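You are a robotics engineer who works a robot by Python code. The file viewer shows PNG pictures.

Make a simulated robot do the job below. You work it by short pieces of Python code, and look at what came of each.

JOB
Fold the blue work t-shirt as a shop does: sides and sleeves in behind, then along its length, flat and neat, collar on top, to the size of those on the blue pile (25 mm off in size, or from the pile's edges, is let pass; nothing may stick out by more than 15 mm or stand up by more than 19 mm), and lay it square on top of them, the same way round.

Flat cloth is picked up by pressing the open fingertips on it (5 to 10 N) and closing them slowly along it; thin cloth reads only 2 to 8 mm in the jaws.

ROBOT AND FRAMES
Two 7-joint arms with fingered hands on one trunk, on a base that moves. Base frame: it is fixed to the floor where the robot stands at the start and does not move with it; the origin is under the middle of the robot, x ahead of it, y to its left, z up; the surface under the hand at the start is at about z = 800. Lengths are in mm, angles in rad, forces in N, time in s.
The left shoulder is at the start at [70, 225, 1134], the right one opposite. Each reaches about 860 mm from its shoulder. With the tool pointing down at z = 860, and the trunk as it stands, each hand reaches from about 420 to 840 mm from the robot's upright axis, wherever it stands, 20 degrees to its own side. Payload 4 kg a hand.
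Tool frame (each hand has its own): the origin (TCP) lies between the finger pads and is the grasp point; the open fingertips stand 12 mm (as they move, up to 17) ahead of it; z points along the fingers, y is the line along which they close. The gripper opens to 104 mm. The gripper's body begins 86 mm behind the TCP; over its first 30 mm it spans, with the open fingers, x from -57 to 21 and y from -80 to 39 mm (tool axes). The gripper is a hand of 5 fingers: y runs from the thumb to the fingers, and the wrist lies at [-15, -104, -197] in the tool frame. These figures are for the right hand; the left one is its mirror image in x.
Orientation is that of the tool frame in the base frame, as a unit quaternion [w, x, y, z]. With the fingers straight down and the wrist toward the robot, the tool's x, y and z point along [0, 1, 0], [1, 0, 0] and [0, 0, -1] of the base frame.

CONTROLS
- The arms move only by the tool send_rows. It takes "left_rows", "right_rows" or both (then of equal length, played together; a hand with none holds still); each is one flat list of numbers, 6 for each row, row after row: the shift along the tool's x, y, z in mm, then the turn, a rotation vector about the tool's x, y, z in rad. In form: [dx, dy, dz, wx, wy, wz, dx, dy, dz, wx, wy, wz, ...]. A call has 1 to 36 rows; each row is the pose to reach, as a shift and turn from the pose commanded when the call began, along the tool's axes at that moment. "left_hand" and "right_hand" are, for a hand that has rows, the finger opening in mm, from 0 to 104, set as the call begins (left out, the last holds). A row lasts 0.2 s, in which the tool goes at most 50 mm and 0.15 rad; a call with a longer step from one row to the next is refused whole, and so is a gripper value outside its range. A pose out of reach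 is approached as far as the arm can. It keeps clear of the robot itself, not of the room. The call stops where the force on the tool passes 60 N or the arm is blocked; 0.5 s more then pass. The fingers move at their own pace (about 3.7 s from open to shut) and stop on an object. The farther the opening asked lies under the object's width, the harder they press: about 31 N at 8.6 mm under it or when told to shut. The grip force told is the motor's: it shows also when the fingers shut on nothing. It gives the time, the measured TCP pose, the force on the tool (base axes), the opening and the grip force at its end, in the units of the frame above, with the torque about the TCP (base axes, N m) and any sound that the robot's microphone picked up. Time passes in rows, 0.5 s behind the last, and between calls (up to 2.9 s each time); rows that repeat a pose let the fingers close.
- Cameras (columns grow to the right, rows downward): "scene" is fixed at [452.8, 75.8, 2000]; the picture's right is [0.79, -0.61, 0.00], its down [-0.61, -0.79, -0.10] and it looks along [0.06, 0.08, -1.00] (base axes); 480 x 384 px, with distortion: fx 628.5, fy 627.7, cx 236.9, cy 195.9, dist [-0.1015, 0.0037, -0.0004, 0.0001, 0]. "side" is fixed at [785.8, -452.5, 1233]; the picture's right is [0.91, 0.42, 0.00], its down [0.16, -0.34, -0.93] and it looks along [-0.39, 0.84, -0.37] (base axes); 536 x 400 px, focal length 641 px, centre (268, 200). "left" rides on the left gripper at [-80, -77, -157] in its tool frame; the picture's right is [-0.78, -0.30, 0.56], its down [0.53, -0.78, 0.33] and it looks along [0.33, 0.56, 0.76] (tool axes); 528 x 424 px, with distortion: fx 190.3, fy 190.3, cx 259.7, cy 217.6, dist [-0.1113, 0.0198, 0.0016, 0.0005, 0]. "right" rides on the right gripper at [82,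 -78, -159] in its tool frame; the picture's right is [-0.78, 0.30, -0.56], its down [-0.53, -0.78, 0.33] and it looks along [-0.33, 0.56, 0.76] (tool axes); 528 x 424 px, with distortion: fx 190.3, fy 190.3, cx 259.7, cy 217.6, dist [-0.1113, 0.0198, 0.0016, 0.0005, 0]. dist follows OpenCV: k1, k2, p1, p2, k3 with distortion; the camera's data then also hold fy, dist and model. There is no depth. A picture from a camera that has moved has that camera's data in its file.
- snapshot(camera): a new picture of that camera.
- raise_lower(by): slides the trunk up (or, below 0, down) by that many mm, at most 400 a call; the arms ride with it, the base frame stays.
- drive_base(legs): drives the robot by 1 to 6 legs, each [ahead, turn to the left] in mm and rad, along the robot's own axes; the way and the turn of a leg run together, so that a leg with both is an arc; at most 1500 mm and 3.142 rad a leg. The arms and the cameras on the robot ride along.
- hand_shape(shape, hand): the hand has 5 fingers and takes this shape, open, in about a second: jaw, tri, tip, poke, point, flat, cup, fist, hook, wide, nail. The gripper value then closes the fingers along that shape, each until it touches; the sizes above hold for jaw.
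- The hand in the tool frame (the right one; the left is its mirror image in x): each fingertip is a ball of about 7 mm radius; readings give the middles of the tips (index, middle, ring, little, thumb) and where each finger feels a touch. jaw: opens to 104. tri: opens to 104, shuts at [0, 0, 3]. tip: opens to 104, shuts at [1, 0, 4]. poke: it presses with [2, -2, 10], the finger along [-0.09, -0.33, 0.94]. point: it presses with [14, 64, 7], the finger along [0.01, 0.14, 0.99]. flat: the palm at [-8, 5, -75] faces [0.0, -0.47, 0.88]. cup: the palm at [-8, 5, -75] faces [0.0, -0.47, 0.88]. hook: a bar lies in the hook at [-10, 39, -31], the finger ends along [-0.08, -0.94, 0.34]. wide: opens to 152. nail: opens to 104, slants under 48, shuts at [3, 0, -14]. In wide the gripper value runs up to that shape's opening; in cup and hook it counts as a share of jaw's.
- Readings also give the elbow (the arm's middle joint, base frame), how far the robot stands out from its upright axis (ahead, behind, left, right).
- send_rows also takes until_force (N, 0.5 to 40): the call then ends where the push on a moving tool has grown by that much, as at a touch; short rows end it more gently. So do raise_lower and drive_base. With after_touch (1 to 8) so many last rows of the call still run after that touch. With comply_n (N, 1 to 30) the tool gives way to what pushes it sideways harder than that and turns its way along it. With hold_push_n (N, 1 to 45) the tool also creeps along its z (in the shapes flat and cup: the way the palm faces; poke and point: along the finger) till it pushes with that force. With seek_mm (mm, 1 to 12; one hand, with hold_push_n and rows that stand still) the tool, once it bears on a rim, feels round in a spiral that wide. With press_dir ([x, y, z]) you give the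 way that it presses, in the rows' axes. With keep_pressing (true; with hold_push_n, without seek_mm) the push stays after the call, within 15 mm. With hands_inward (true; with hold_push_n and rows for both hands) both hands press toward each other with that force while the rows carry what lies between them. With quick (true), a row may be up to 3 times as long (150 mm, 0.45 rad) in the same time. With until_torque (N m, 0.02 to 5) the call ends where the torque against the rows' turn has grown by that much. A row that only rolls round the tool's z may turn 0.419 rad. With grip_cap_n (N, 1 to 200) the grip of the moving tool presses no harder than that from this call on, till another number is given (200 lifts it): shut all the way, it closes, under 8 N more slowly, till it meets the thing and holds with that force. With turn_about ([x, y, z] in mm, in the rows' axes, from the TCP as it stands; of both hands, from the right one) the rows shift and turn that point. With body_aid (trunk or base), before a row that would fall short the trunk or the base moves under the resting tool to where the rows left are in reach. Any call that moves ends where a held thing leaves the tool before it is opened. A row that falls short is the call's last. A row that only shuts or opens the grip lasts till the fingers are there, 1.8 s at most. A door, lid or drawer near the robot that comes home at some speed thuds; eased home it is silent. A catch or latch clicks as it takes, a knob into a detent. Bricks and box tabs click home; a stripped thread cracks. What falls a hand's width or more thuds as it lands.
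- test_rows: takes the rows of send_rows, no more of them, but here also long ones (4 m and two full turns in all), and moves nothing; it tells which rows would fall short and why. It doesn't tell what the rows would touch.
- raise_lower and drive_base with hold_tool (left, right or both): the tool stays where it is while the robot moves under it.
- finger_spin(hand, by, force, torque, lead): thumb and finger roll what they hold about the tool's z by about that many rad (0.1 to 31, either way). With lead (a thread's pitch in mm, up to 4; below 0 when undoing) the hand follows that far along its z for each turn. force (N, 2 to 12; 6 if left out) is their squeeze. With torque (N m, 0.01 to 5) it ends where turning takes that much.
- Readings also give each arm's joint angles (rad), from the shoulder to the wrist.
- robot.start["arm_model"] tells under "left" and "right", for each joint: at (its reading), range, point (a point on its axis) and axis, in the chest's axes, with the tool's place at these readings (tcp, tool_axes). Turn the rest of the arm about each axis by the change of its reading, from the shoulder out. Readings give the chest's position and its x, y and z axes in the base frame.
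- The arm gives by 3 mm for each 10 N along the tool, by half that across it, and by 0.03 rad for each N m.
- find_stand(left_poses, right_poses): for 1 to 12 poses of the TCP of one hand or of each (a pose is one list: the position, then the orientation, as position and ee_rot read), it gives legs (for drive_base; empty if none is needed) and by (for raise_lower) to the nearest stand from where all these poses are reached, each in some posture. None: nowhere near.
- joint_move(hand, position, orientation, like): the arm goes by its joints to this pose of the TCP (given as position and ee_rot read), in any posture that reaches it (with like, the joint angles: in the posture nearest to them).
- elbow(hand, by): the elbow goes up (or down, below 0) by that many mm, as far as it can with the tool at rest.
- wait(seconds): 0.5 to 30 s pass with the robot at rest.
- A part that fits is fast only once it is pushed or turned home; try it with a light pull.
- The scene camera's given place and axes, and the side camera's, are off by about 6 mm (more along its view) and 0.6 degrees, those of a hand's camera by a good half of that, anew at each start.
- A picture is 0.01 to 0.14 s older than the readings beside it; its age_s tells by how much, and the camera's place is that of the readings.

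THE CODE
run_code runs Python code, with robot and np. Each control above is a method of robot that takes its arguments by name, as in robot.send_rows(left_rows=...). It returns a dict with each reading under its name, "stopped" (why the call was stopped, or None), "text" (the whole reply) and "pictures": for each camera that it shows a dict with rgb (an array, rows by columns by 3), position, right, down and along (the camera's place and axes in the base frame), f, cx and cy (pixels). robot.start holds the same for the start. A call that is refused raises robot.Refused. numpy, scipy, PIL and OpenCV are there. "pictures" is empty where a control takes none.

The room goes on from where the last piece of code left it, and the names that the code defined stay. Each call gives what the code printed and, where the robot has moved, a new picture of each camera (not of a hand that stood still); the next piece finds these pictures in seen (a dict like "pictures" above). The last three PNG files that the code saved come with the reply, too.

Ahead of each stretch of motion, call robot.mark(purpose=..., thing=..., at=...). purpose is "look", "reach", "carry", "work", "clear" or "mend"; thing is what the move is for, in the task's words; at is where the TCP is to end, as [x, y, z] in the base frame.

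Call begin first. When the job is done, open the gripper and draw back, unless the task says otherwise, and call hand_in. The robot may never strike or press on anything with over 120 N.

Request:
begin()

```text
The code runs in /workdir/runs/start0.
time_s: 0.0
left_position: [538.5, 304.8, 1088.8]
left_ee_rot: [0.0, 0.707, 0.707, 0.0]
left_wrist_force: [0.0, 0.0, 0.0]
left_ft_torque: [0.0, 0.0, 0.0]
left_grip_width: 103.8
left_grip_force: 0.1
left_shape: jaw
left_fingertips: [[-5.9, 58.4, 1.9], [11.1, 58.6, 3.8], [28.2, 60.6, -0.4], [42.9, 57.0, -18.7], [0.1, -59.5, 2.3]]
left_joint angles: [1.375, 1.031, -0.813, 1.897, 1.196, -1.688, 0.686]
left_elbow: [251.0, 501.0, 1112.0]
right_position: [605.2, -80.9, 1031.3]
right_ee_rot: [0.0, 0.707, 0.707, 0.0]
right_wrist_force: [0.0, 0.0, 0.0]
right_ft_torque: [0.0, 0.0, 0.0]
right_grip_width: 103.8
right_grip_force: 0.0
right_shape: jaw
right_fingertips: [[5.9, 58.0, 3.1], [-11.2, 59.2, 3.8], [-27.9, 59.1, -0.4], [-43.5, 56.9, -19.3], [0.3, -58.9, 2.4]]
right_joint angles: [1.419, 0.433, -1.07, 1.67, 0.869, -1.709, 1.0]
right_elbow: [375.0, -348.0, 1097.0]
trunk travel left (down, up): [-629.0, 311.0]
robot x, y, heading: [2.7, 0.9, 0.0]
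stands out: [680.0, 270.0, 580.0, 420.0]
chest position: [0.2, 0.2, 1134.0]
chest axes: [[1.0, 0.0, -0.0002], [0.0, 1.0, -0.0001], [0.0002, 0.0001, 1.0]]
at 0 s; pictures: scene, right, left, side
```

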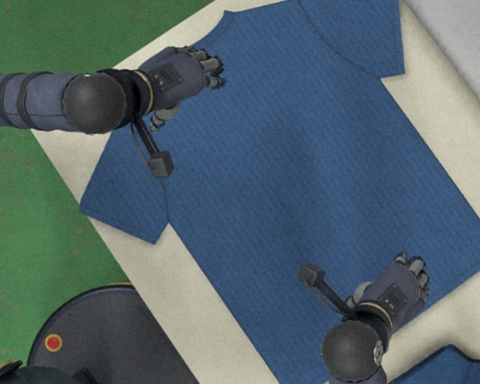

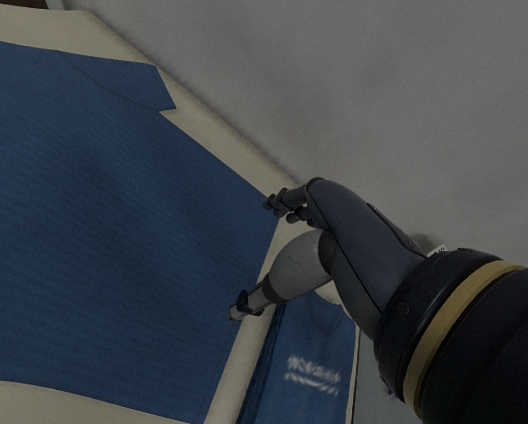

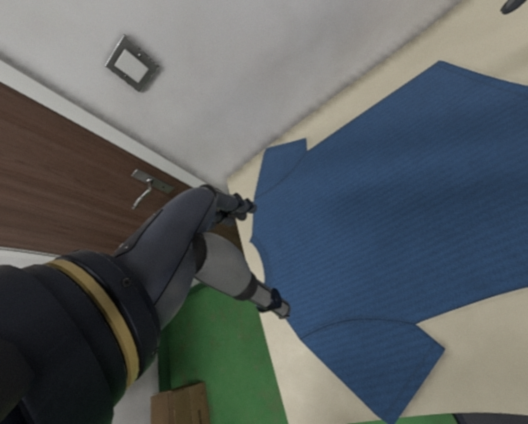

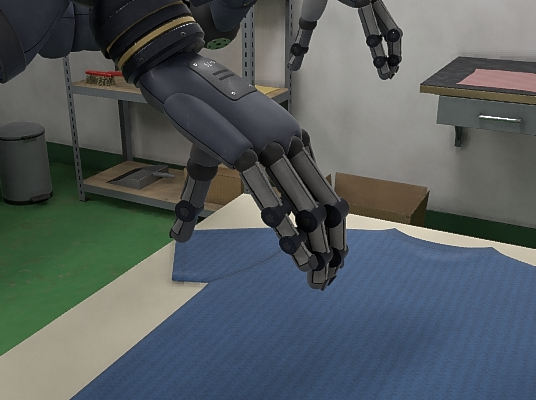

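```python
import numpy as np, cv2
from PIL import Image
print(robot.start.keys())
for k,v in robot.start['pictures'].items():
    print(k,{a:(b if a!='rgb' else b.shape) for a,b in v.items()})
print(robot.start['arm_model'])
print(robot.start['text'])
def up(p,name,s=3):
    im=Image.fromarray(p['rgb']); im=im.resize((im.width*s,im.height*s),Image.LANCZOS); im.save(name)
P0=robot.start['pictures']
up(P0['scene'],'scene.png'); up(P0['right'],'right.png'); up(P0['left'],'left.png')
```

```text
dict_keys(['stopped', 'text', 'time_s', 'left_position', 'left_ee_rot', 'left_wrist_force', 'left_ft_torque', 'left_grip_width', 'left_grip_force', 'left_shape', 'left_fingertips', 'left_joint angles', 'left_elbow', 'right_position', 'right_ee_rot', 'right_wrist_force', 'right_ft_torque', 'right_grip_width', 'right_grip_force', 'right_shape', 'right_fingertips', 'right_joint angles', 'right_elbow', 'trunk travel left (down, up)', 'robot x, y, heading', 'stands out', 'chest position', 'chest axes', 'pictures', 'arm_model'])
scene {'position': array([ 452.8,   75.8, 2000. ]), 'right': array([ 0.7924, -0.6101,  0.    ]), 'down': array([-0.6072, -0.7886, -0.0974]), 'along': array([ 0.0594,  0.0772, -0.9952]), 'f': 628.5, 'cx': 236.9, 'cy': 195.9, 'fy': 627.7, 'dist': array([-1.015e-01,  3.700e-03, -4.000e-04,  1.000e-04,  0.000e+00]), 'model': 'radial', 'age_s': 0.038, 'rgb': (384, 480, 3)}
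right {'position': array([5.2730e+02, 1.1000e+00, 1.1895e+03]), 'right': array([ 0.2945, -0.7765,  0.557 ]), 'down': array([-0.7775, -0.5336, -0.3328]), 'along': array([ 0.5556, -0.3351, -0.7609]), 'f': 190.3, 'cx': 259.7, 'cy': 217.6, 'fy': 190.3, 'dist': array([-0.1113,  0.0198,  0.0016,  0.0005,  0.    ]), 'model': 'radial', 'age_s': 0.044, 'rgb': (424, 528, 3)}
left {'position': array([ 461.8,  224.4, 1245.7]), 'right': array([-0.2966, -0.7759, -0.5569]), 'down': array([-0.7762,  0.5355, -0.3327]), 'along': array([ 0.5563,  0.3335, -0.7611]), 'f': 190.3, 'cx': 259.7, 'cy': 217.6, 'fy': 190.3, 'dist': array([-0.1113,  0.0198,  0.0016,  0.0005,  0.    ]), 'model': 'radial', 'age_s': 0.033, 'rgb': (424, 528, 3)}
side {'position': array([ 785.8, -452.5, 1233. ]), 'right': array([0.9097, 0.4152, 0.    ]), 'down': array([ 0.1551, -0.3399, -0.9276]), 'along': array([-0.3851,  0.8439, -0.3736]), 'f': 640.9, 'cx': 268.0, 'cy': 200.0, 'age_s': 0.037, 'rgb': (400, 536, 3)}
{'left': {'at': [1.37549, 1.03166, -0.81297, 1.8977, 1.19555, -1.68826, 0.68574], 'range': [[-1.15192, 2.96706], [-0.40143, 2.56563], [-2.56563, 2.56563], [0.03491, 2.51327], [-2.86234, 2.86234], [-2.00713, 2.00713], [-3.00197, 3.00197]], 'point': [[69.8, 154.9, 0.1], [69.8, 224.9, 0.1], [119.7, 309.8, -9.7], [250.9, 500.6, -21.6], [319.1, 452.1, 35.2], [433.7, 319.5, 152.4], [466.8, 319.5, 108.5]], 'axis': [[0.0, -1.0, -0.0001], [0.1939, -0.0001, 0.981], [-0.5036, -0.8582, 0.0994], [0.4378, -0.3528, -0.827], [-0.5435, 0.6288, -0.556], [-0.5059, -0.774, -0.3809], [-0.6015, 0.0001, 0.7988]], 'slides': [False, False, False, False, False, False, False], 'tcp': [538.1, 304.5, -44.9], 'tool_axes': [[0.0, 1.0, -0.0001], [1.0, 0.0, -0.0003], [-0.0003, -0.0001, -1.0]]}, 'right': {'at': [1.41895, 0.43319, -1.06971, 1.67011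, 0.8697, -1.70815, 1.0006], 'range': [[-1.15192, 2.96706], [-0.40143, 2.56563], [-2.56563, 2.56563], [0.03491, 2.51327], [-2.86234, 2.86234], [-2.00713, 2.00713], [-3.00197, 3.00197]], 'point': [[69.8, -155.1, 0.1], [69.8, -225.1, 0.1], [158.6, -266.7, -13.5], [374.6, -347.7, -36.8], [427.6, -271.8, 4.0], [500.4, -96.1, 94.9], [533.5, -96.1, 50.9]], 'axis': [[0.0, -1.0, -0.0001], [-0.1511, 0.0001, -0.9885], [0.8972, -0.4198, -0.1371], [-0.0669, -0.4361, 0.8974], [0.3454, 0.8337, 0.4309], [0.6721, -0.5402, 0.5064], [0.6015, -0.0006, -0.7989]], 'slides': [False, False, False, False, False, False, False], 'tcp': [604.8, -81.2, -102.4], 'tool_axes': [[0.0007, 1.0, -0.0002], [1.0, -0.0007, -0.0004], [-0.0004, -0.0002, -1.0]]}}
time_s: 0.0
left_position: [538.5, 304.8, 1088.8]
left_ee_rot: [0.0, 0.707, 0.707, 0.0]
left_wrist_force: [0.0, 0.0, 0.0]
left_ft_torque: [0.0, 0.0, 0.0]
left_grip_width: 103.8
left_grip_force: 0.1
left_shape: jaw
left_fingertips: [[-5.9, 58.4, 1.9], [11.1, 58.6, 3.8], [28.2, 60.6, -0.4], [42.9, 57.0, -18.7], [0.1, -59.5, 2.3]]
left_joint angles: [1.375, 1.031, -0.813, 1.897, 1.196, -1.688, 0.686]
left_elbow: [251.0, 501.0, 1112.0]
right_position: [605.2, -80.9, 1031.3]
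right_ee_rot: [0.0, 0.707, 0.707, 0.0]
right_wrist_force: [0.0, 0.0, 0.0]
right_ft_torque: [0.0, 0.0, 0.0]
right_grip_width: 103.8
right_grip_force: 0.0
right_shape: jaw
right_fingertips: [[5.9, 58.0, 3.1], [-11.2, 59.2, 3.8], [-27.9, 59.1, -0.4], [-43.5, 56.9, -19.3], [0.3, -58.9, 2.4]]
right_joint angles: [1.419, 0.433, -1.07, 1.67, 0.869, -1.709, 1.0]
right_elbow: [375.0, -348.0, 1097.0]
trunk travel left (down, up): [-629.0, 311.0]
robot x, y, heading: [2.7, 0.9, 0.0]
stands out: [680.0, 270.0, 580.0, 420.0]
chest position: [0.2, 0.2, 1134.0]
chest axes: [[1.0, 0.0, -0.0002], [0.0, 1.0, -0.0001], [0.0002, 0.0001, 1.0]]
at 0 s; pictures: scene.png, right.png, left.png
```

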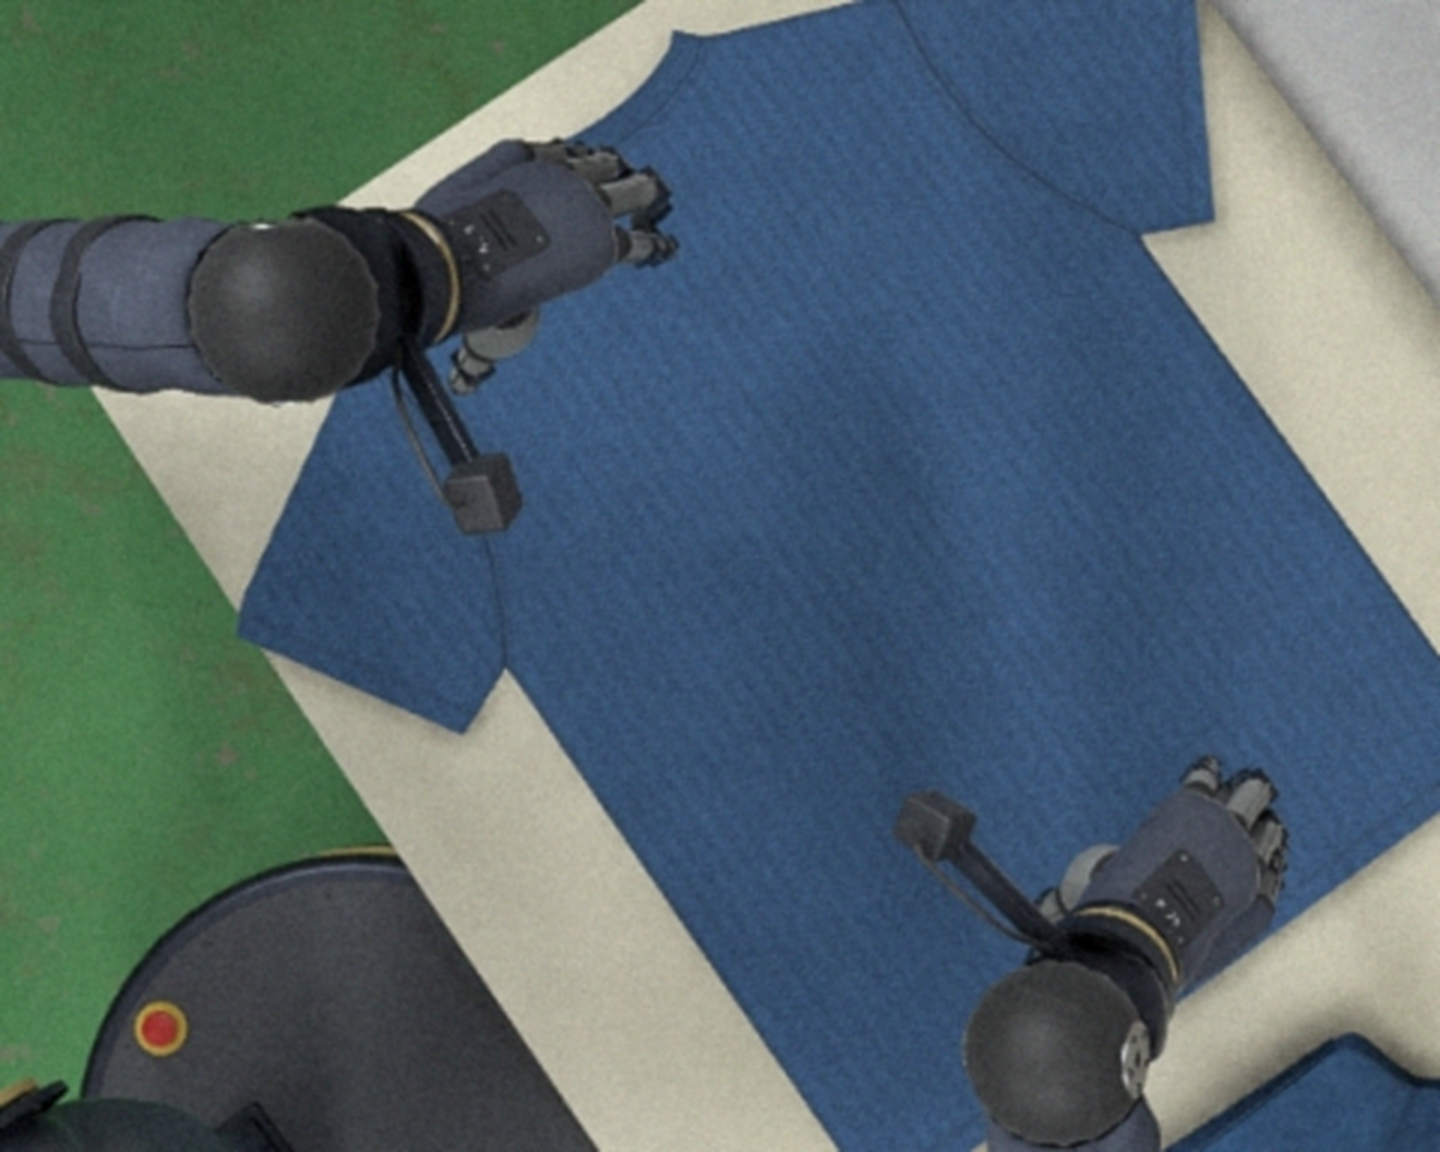

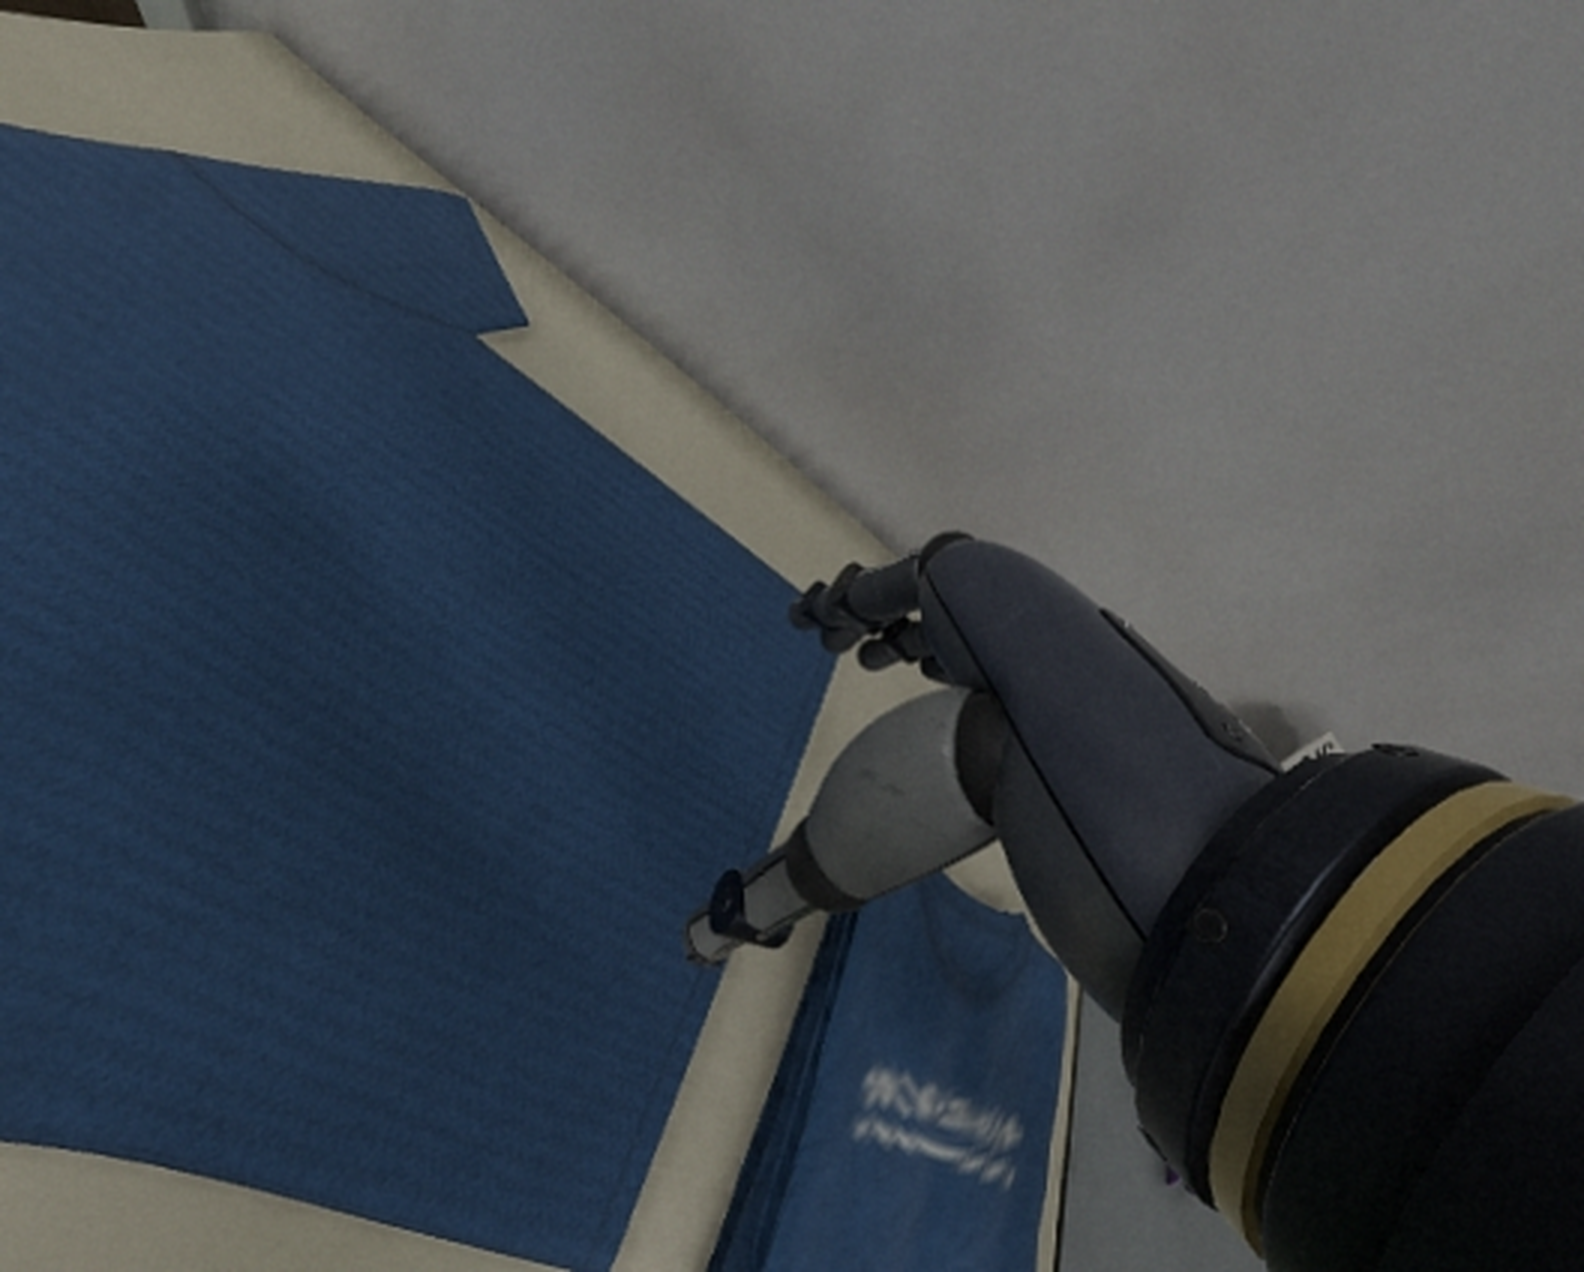

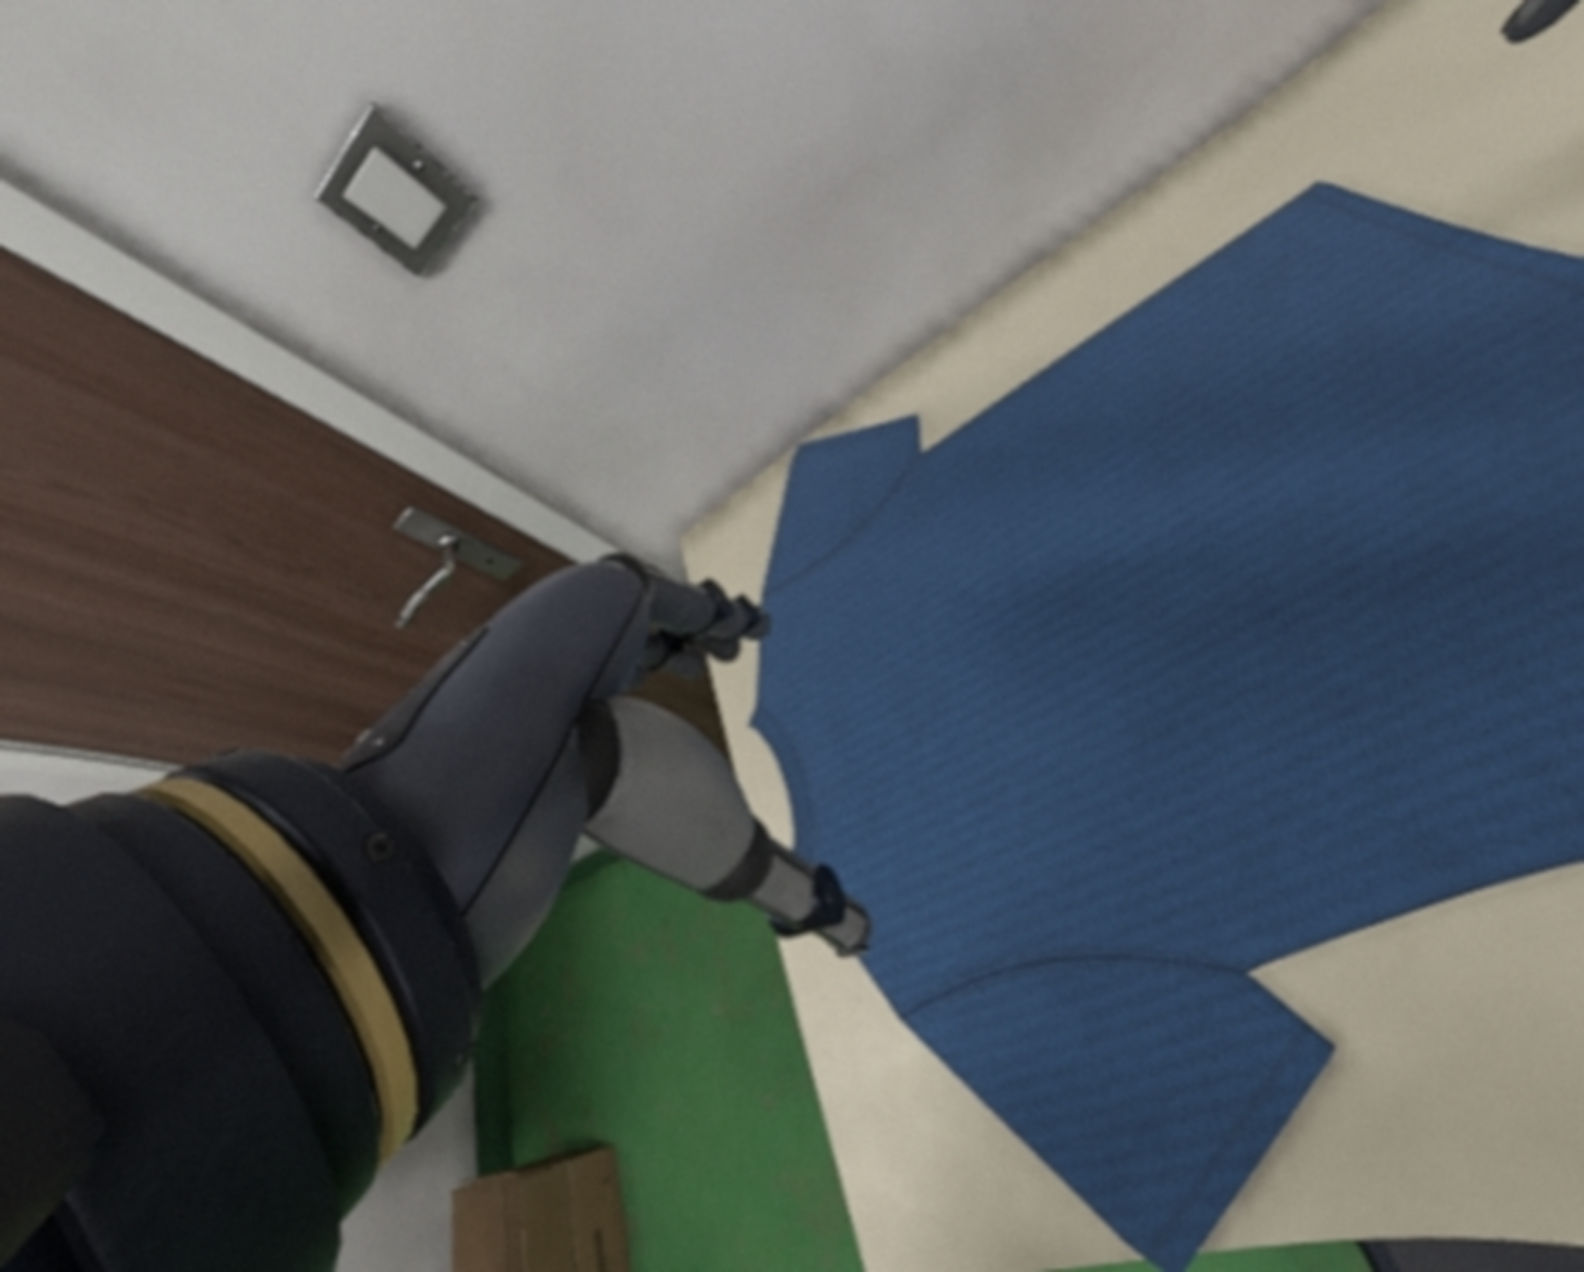

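```python
def proj(p,X):
    X=np.asarray(X,float); d=X-p['position']
    z=d@p['along']; x=(d@p['right'])/z; y=(d@p['down'])/z
    r2=x*x+y*y
    bad=(z<=1)
    if 'dist' in p and p['dist'] is not None:
        k1,k2,p1,p2,k3=p['dist']
        rad=1+k1*r2+k2*r2**2+k3*r2**3
        x,y=x*rad+2*p1*x*y+p2*(r2+2*x*x), y*rad+p1*(r2+2*y*y)+2*p2*x*y
        if p['f']>400: bad=bad|(r2>1.0)
    u=p['f']*x+p['cx']; v=p.get('fy',p['f'])*y+p['cy']
    u=np.where(bad,-1e4,u); v=np.where(bad,-1e4,v)
    return np.stack([u,v],-1)
def ray(p,u,v):
    K=np.array([[p['f'],0,p['cx']],[0,p.get('fy',p['f']),p['cy']],[0,0,1]])
    D=np.array(p.get('dist',np.zeros(5)),float)
    q=cv2.undistortPointsIter(np.array([[[u,v]]],float),K,D,None,None,(cv2.TERM_CRITERIA_COUNT|cv2.TERM_CRITERIA_EPS,100,1e-9))[0,0]
    d=p['along']+q[0]*p['right']+q[1]*p['down']; return d/np.linalg.norm(d)
def back(p,u,v,z=800):
    d=ray(p,u,v); return p['position']+d*(z-p['position'][2])/d[2]
def ortho(p,name=None,z=800,xr=(100,1100),yr=(-700,700),s=1.0,grid=100,gain=1.0):
    # picture up = +x, left = +y
    xs=np.arange(xr[1],xr[0],-1/s); ys=np.arange(yr[1],yr[0],-1/s)
    Y,X=np.meshgrid(ys,xs)
    uv=proj(p,np.stack([X,Y,np.full_like(X,z)],-1)).astype(np.float32)
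    im=cv2.remap(p['rgb'],uv[...,0],uv[...,1],cv2.INTER_CUBIC)
    im=np.clip(im.astype(float)*gain,0,255).astype(np.uint8)
    if grid:
        ov=im.copy()
        for x in range(int(np.ceil(xr[0]/grid))*grid,xr[1]+1,grid):
            r=int(round((xr[1]-x)*s)); cv2.line(ov,(0,r),(im.shape[1],r),(255,255,0),1); cv2.putText(im,str(x),(2,r-2),0,0.45,(255,0,0),1); cv2.putText(ov,str(x),(2,r-2),0,0.45,(255,0,0),1)
        for y in range(int(np.ceil(yr[0]/grid))*grid,yr[1]+1,grid):
            c=int(round((yr[1]-y)*s)); cv2.line(ov,(c,0),(c,im.shape[0]),(255,255,0),1); cv2.putText(im,str(y),(c+2,12),0,0.45,(255,0,0),1); cv2.putText(ov,str(y),(c+2,12),0,0.45,(255,0,0),1)
        im=cv2.addWeighted(im,0.7,ov,0.3,0)
    if name: Image.fromarray(im).save(name)
    return im
ortho(P0['scene'],'o1.png'); ortho(P0['right'],'o2.png',gain=1.6); ortho(P0['left'],'o3.png');
```

```text
at 0 s; pictures: o1.png, o2.png, o3.png
```

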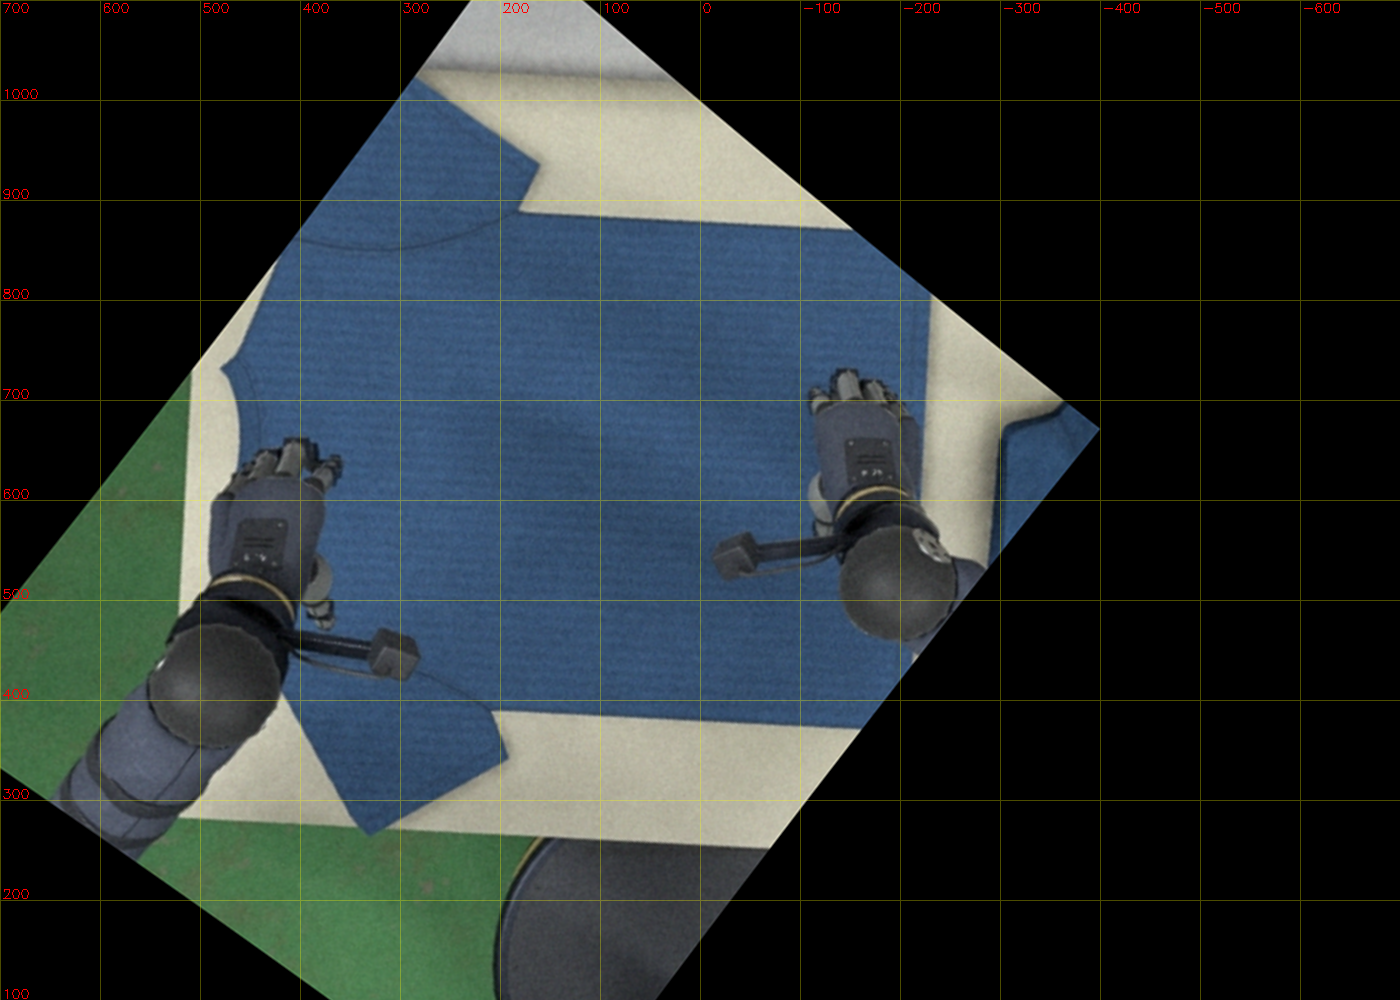

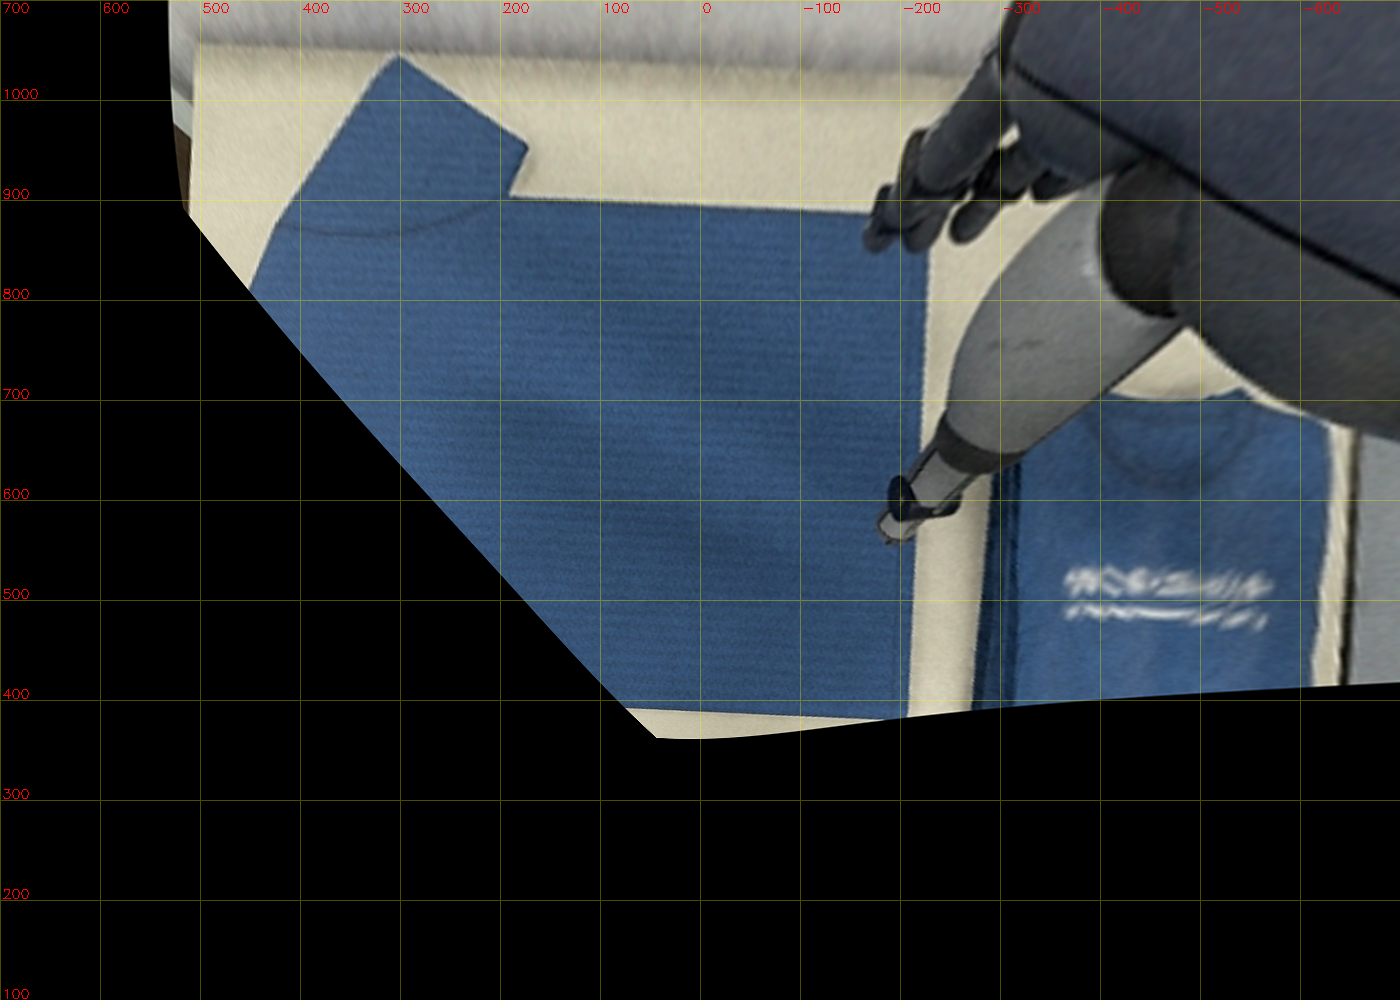

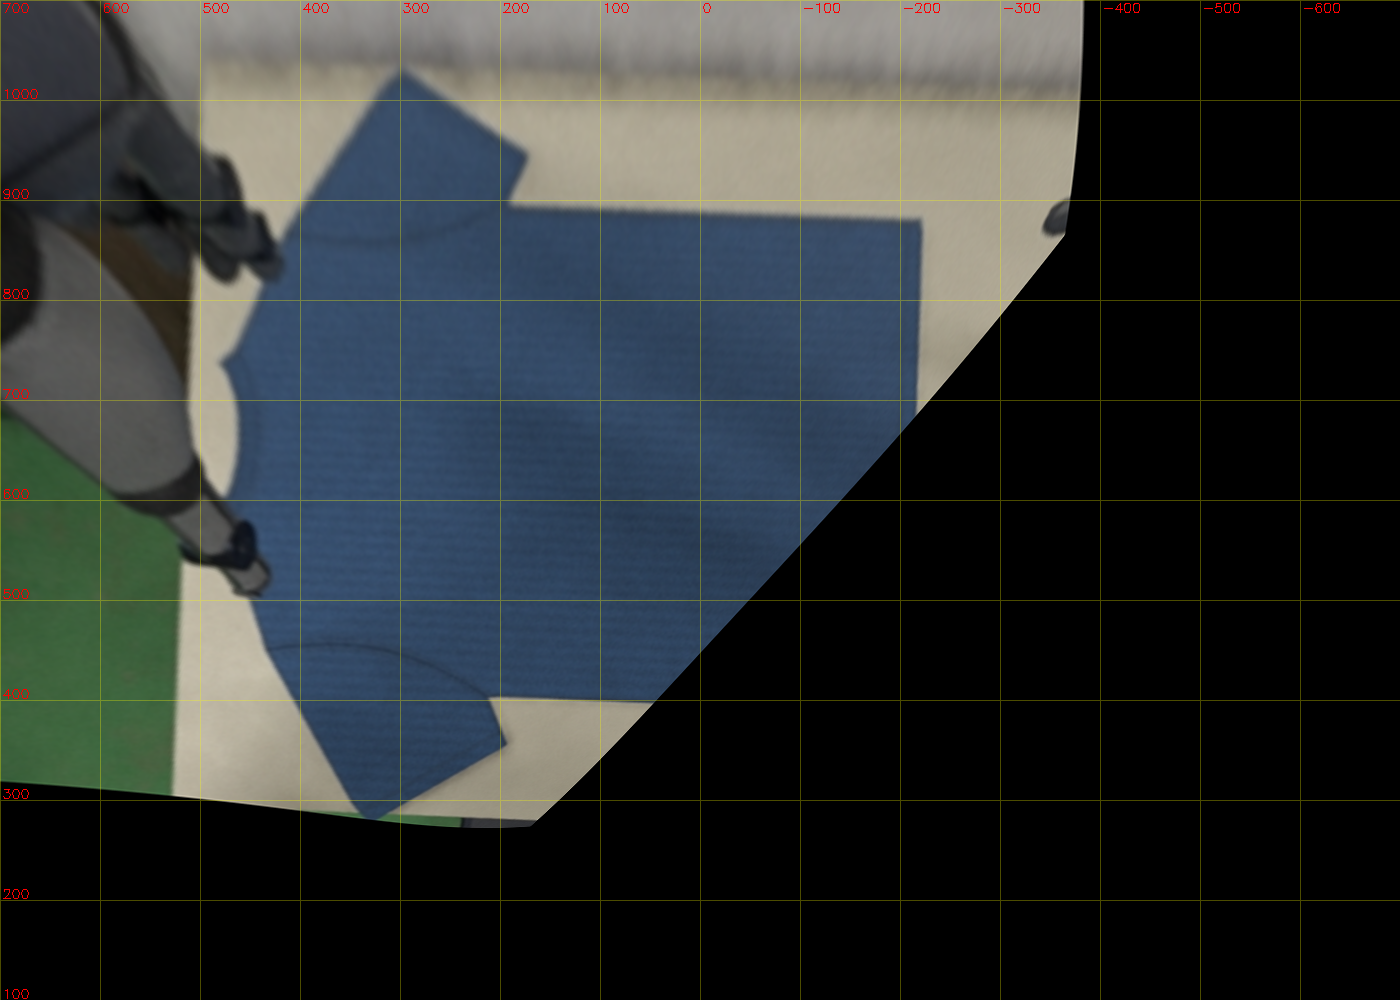

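```python
from scipy.spatial.transform import Rotation as Rot, Slerp
R0=np.array([[0,1,0],[1,0,0],[0,0,-1.]]).T
def Rz(a): return Rot.from_euler('z',a,degrees=True).as_matrix()
def Ry(a): return Rot.from_euler('y',a,degrees=True).as_matrix()
def Rx(a): return Rot.from_euler('x',a,degrees=True).as_matrix()
def ori(yaw=0,pitch=0,roll=0):
    # pitch>0: fingers point forward; roll>0: fingers point to the left
    return Rz(yaw)@Ry(-pitch)@Rx(roll)@R0
def q2R(q): return Rot.from_quat([q[1],q[2],q[3],q[0]]).as_matrix()
def R2q(R):
    q=Rot.from_matrix(R).as_quat(); return [float(q[3]),float(q[0]),float(q[1]),float(q[2])]
S=dict(robot.start)
def upd(r):
    global S
    S.update({k:v for k,v in r.items() if k!='pictures'}); return r
def pose(h): return np.array(S[h+'_position'],float), q2R(S[h+'_ee_rot'])
def rows_of(h,poses,base=None):
    p0,Rr=base if base is not None else pose(h); out=[]
    for p,R in poses:
        out+=list(Rr.T@(np.array(p,float)-p0))+list(Rot.from_matrix(Rr.T@R).as_rotvec())
    return [float(x) for x in out]
def show(r=None):
    r=r or S
    print('stopped:',r.get('stopped'),'t',r.get('time_s'),'base',r.get('robot x, y, heading'),'chest',r.get('chest position'))
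    for h in('left','right'):
        if h+'_position' in r:
            R=q2R(r[h+'_ee_rot']); e=Rot.from_matrix(R@R0.T).as_euler('ZYX',degrees=True)
            print(h,r[h+'_position'],'ypr',np.round([e[0],-e[1],e[2]],1),'F',r.get(h+'_wrist_force'),'w',r.get(h+'_grip_width'),'gf',r.get(h+'_grip_force'),'elbow',r.get(h+'_elbow'))
t=robot.test_rows(left_rows=rows_of('left',[((333,303,900),ori(29)),((333,303,812),ori(29)),((500,303,960),ori(0)),((690,290,830),ori(-29))]),
                  right_rows=rows_of('right',[((415,-175,900),ori(0)),((415,-175,812),ori(0)),((500,-175,880),ori(0)),((590,-180,830),ori(0))]))
print(t['text'])
print(robot.find_stand(left_poses=[[968,276,812]+R2q(ori(-33))],right_poses=[[850,-185,812]+R2q(ori(0))])['text'])
```

```text
left hand would fall short: row 1, 2, 3 (row 1: joint 4 at its end (1 is at the shoulder); short by 94.0 mm and 0.175 rad; another posture of the arm reaches the last pose; with body_aid the robot looks for a place from which the rows are in reach)
left fingertips at the last pose, as now bent (base frame): [[737.0, 257.0, 827.0], [747.0, 271.0, 826.0], [756.0, 285.0, 830.0], [760.0, 300.0, 849.0], [638.0, 318.0, 828.0]]
right fingertips at the last pose, as now bent (base frame): [[648.0, -174.0, 827.0], [649.0, -191.0, 826.0], [649.0, -208.0, 830.0], [647.0, -223.0, 849.0], [531.0, -180.0, 828.0]]
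legs: [[0.0, 0.244], [309.2, 0.0], [0.0, -0.244]]
by: -100.0
at 0 s; pictures: scene, side
```

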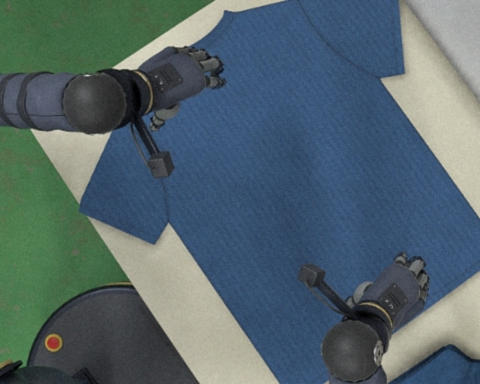

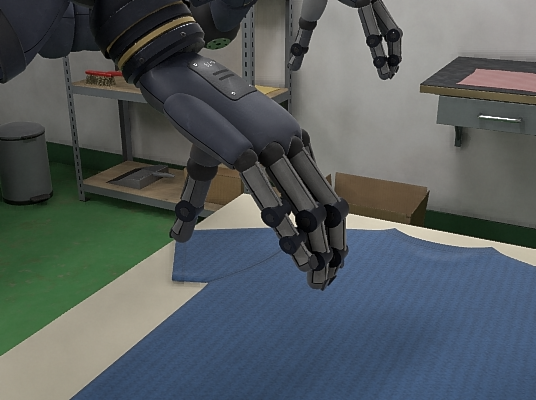

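```python
from scipy.optimize import least_squares
AM=robot.start['arm_model']
def rodr(ax,a):
    K=np.array([[0,-ax[2],ax[1]],[ax[2],0,-ax[0]],[-ax[1],ax[0],0]]); return np.eye(3)+np.sin(a)*K+(1-np.cos(a))*K@K
def fk(h,q):
    m=AM[h]; R=np.eye(3); t=np.zeros(3); pts=[]
    for i in range(7):
        ax=np.array(m['axis'][i]); ax=ax/np.linalg.norm(ax); pt=np.array(m['point'][i])
        pts.append(R@pt+t)
        Ri=rodr(ax,q[i]-m['at'][i]); ti=pt-Ri@pt
        t=R@ti+t; R=R@Ri
    return R@np.array(m['tcp'])+t, R@np.array(m['tool_axes']).T, pts
def ik(h,p,R,base=(0,0,0),cz=1134,q0=None,margin=0.08):
    m=AM[h]; Rb=Rz(base[2]); c=np.array([base[0],base[1],cz])
    pl=Rb.T@(np.array(p,float)-c); Rl=Rb.T@R
    rg=np.array(m['range']); q0=np.array(m['at'] if q0 is None else q0); q0=np.clip(q0,rg[:,0]+margin+1e-3,rg[:,1]-margin-1e-3)
    def f(q):
        a,b,_=fk(h,q); return np.r_[a-pl,300*Rot.from_matrix(b.T@Rl).as_rotvec(),0.5*(q-q0)]
    s=least_squares(f,q0,bounds=(rg[:,0]+margin,rg[:,1]-margin),max_nfev=60)
    pts=fk(h,s.x)[2]
    return s.x,np.linalg.norm(s.fun[:6]),Rb@pts[3]+c
for cz in (1134,1200,1260,1320):
    for yaw in (29,15,0):
        q,e,el=ik('left',(333,303,812),ori(yaw),cz=cz); q2,e2,el2=ik('left',(360,303,900),ori(yaw),cz=cz)
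        print(cz,yaw,round(e,1),np.round(q,2),np.round(el),round(e2,1))
    q,e,el=ik('left',(690,290,830),ori(-29),cz=cz); print('  end',round(e,1),np.round(q,2))
    q,e,el=ik('right',(415,-175,812),ori(0),cz=cz); print('  right',round(e,1),np.round(q,2))
up(robot.snapshot(camera='side')['pictures']['side'],'side.png')
```

```text
1134 29 46.6 [ 1.8   1.21 -2.49  2.43  0.47 -1.31  2.05] [ 197.  530. 1148.] 51.7
1134 15 44.9 [ 1.82  1.43 -2.49  2.43  0.39 -1.07  1.67] [ 130.  550. 1133.] 51.0
1134 0 34.1 [ 1.87  1.63 -2.49  2.43  0.46 -0.86  1.23] [  68.  555. 1117.] 41.1
  end 0.0 [ 1.04  0.69 -0.91  1.13  1.24 -1.03 -0.26]
  right 0.0 [ 0.86  0.98 -1.32  2.39  0.43 -1.47  1.37]
1200 29 4.8 [ 0.99  1.29 -1.87  2.43  0.14 -1.42  2.01] [ 157.  537. 1135.] 35.5
1200 15 3.5 [ 0.85  1.4  -1.74  2.43  0.07 -1.18  1.77] [ 124.  547. 1148.] 34.7
1200 0 0.0 [ 0.58  1.5  -1.45  2.42  0.06 -0.92  1.52] [  96.  552. 1164.] 25.1
  end 0.0 [ 0.96  0.64 -0.92  1.02  1.24 -0.91 -0.35]
  right 0.0 [ 0.75  0.95 -1.4   2.26  0.25 -1.34  1.41]
1260 29 0.0 [ 0.37  1.21 -1.34  2.29 -0.02 -1.36  1.91] [ 123.  527. 1136.] 5.2
1260 15 0.0 [ 0.38  1.29 -1.37  2.28 -0.07 -1.14  1.76] [ 114.  537. 1160.] 4.6
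1260 0 0.0 [ 0.39  1.37 -1.38  2.26 -0.09 -0.88  1.59] [ 106.  544. 1183.] 0.0
  end 0.0 [ 0.9   0.56 -0.9   0.86  1.26 -0.81 -0.48]
  right 0.0 [ 0.66  0.9  -1.44  2.12  0.12 -1.22  1.45]
1320 29 0.0 [ 0.28  1.1  -1.32  2.1  -0.12 -1.27  1.94] [ 120.  511. 1162.] 0.0
1320 15 0.0 [ 0.26  1.17 -1.32  2.09 -0.18 -1.06  1.79] [ 112.  522. 1181.] 0.0
1320 0 0.0 [ 0.22  1.24 -1.28  2.07 -0.2  -0.82  1.62] [ 103.  530. 1198.] 0.0
  end 0.0 [ 0.87  0.42 -0.81  0.59  1.32 -0.72 -0.73]
  right 0.0 [ 0.57  0.84 -1.46  1.94  0.01 -1.1   1.5 ]
at 0 s; pictures: side.png
```

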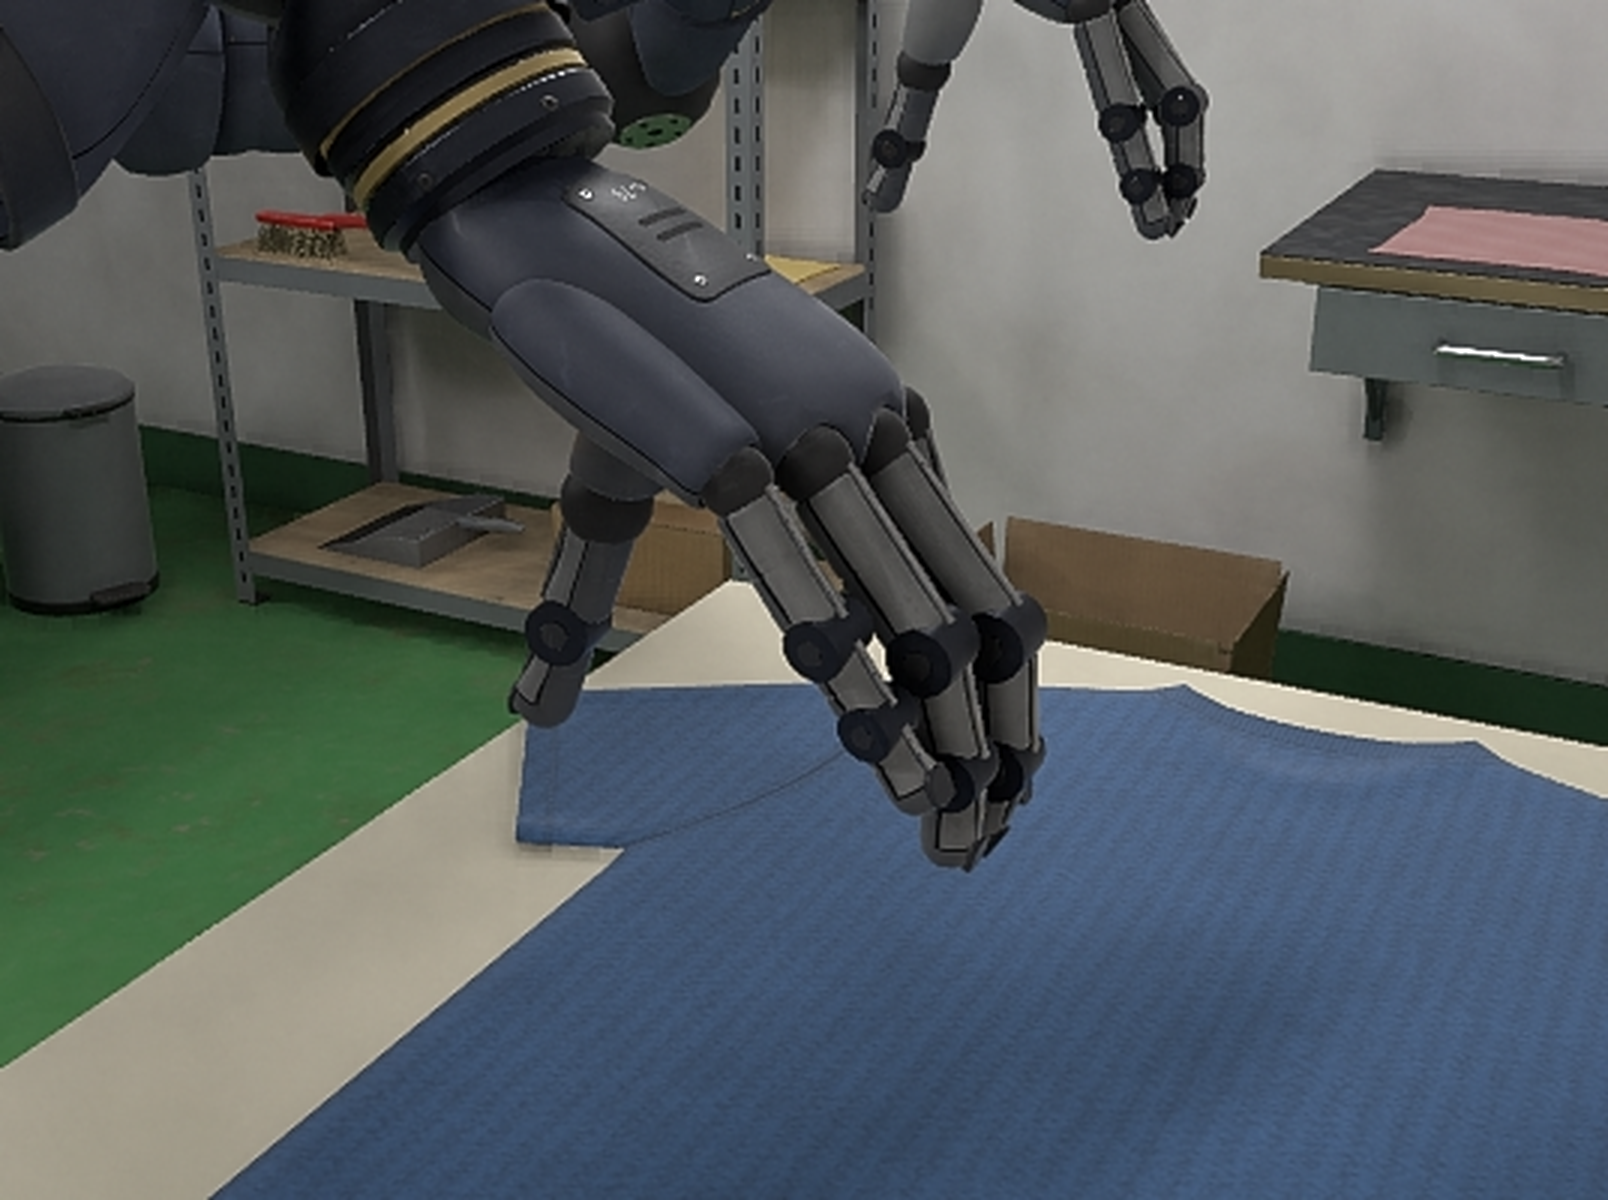

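```python
VIEWS=[('start',P0)]
def snap(cams=('scene','left','right','side'),tag=None):
    d={}
    for c in cams: d[c]=robot.snapshot(camera=c)['pictures'][c]
    VIEWS.append((tag,d)); return d
robot.mark(purpose='reach',thing='near sleeve and hem corner of the blue work t-shirt',at=[333,303,812])
r=upd(robot.raise_lower(by=150)); show(r)
P1=snap(tag='raised')
ortho(P1['right'],'o2.png',gain=1.6,xr=(100,1100),yr=(-800,600)); up(P1['right'],'right.png'); up(P1['left'],'left.png')
```

```text
stopped: None t 2.4 base [2.7, 0.9, 0.0] chest [0.7, 0.2, 1284.0]
left [539.0, 305.1, 1237.9] ypr [ 0.  -0.2  0. ] F [-0.4, -0.2, -0.4] w 103.8 gf 0.0 elbow [251.0, 501.0, 1261.0]
right [605.8, -80.9, 1180.2] ypr [-0.2 -0.2 -0. ] F [-1.5, 0.6, -0.9] w 103.8 gf 0.0 elbow [375.0, -348.0, 1247.0]
at 2 s; pictures: scene, right, left, side, o2.png, right.png, left.png
```

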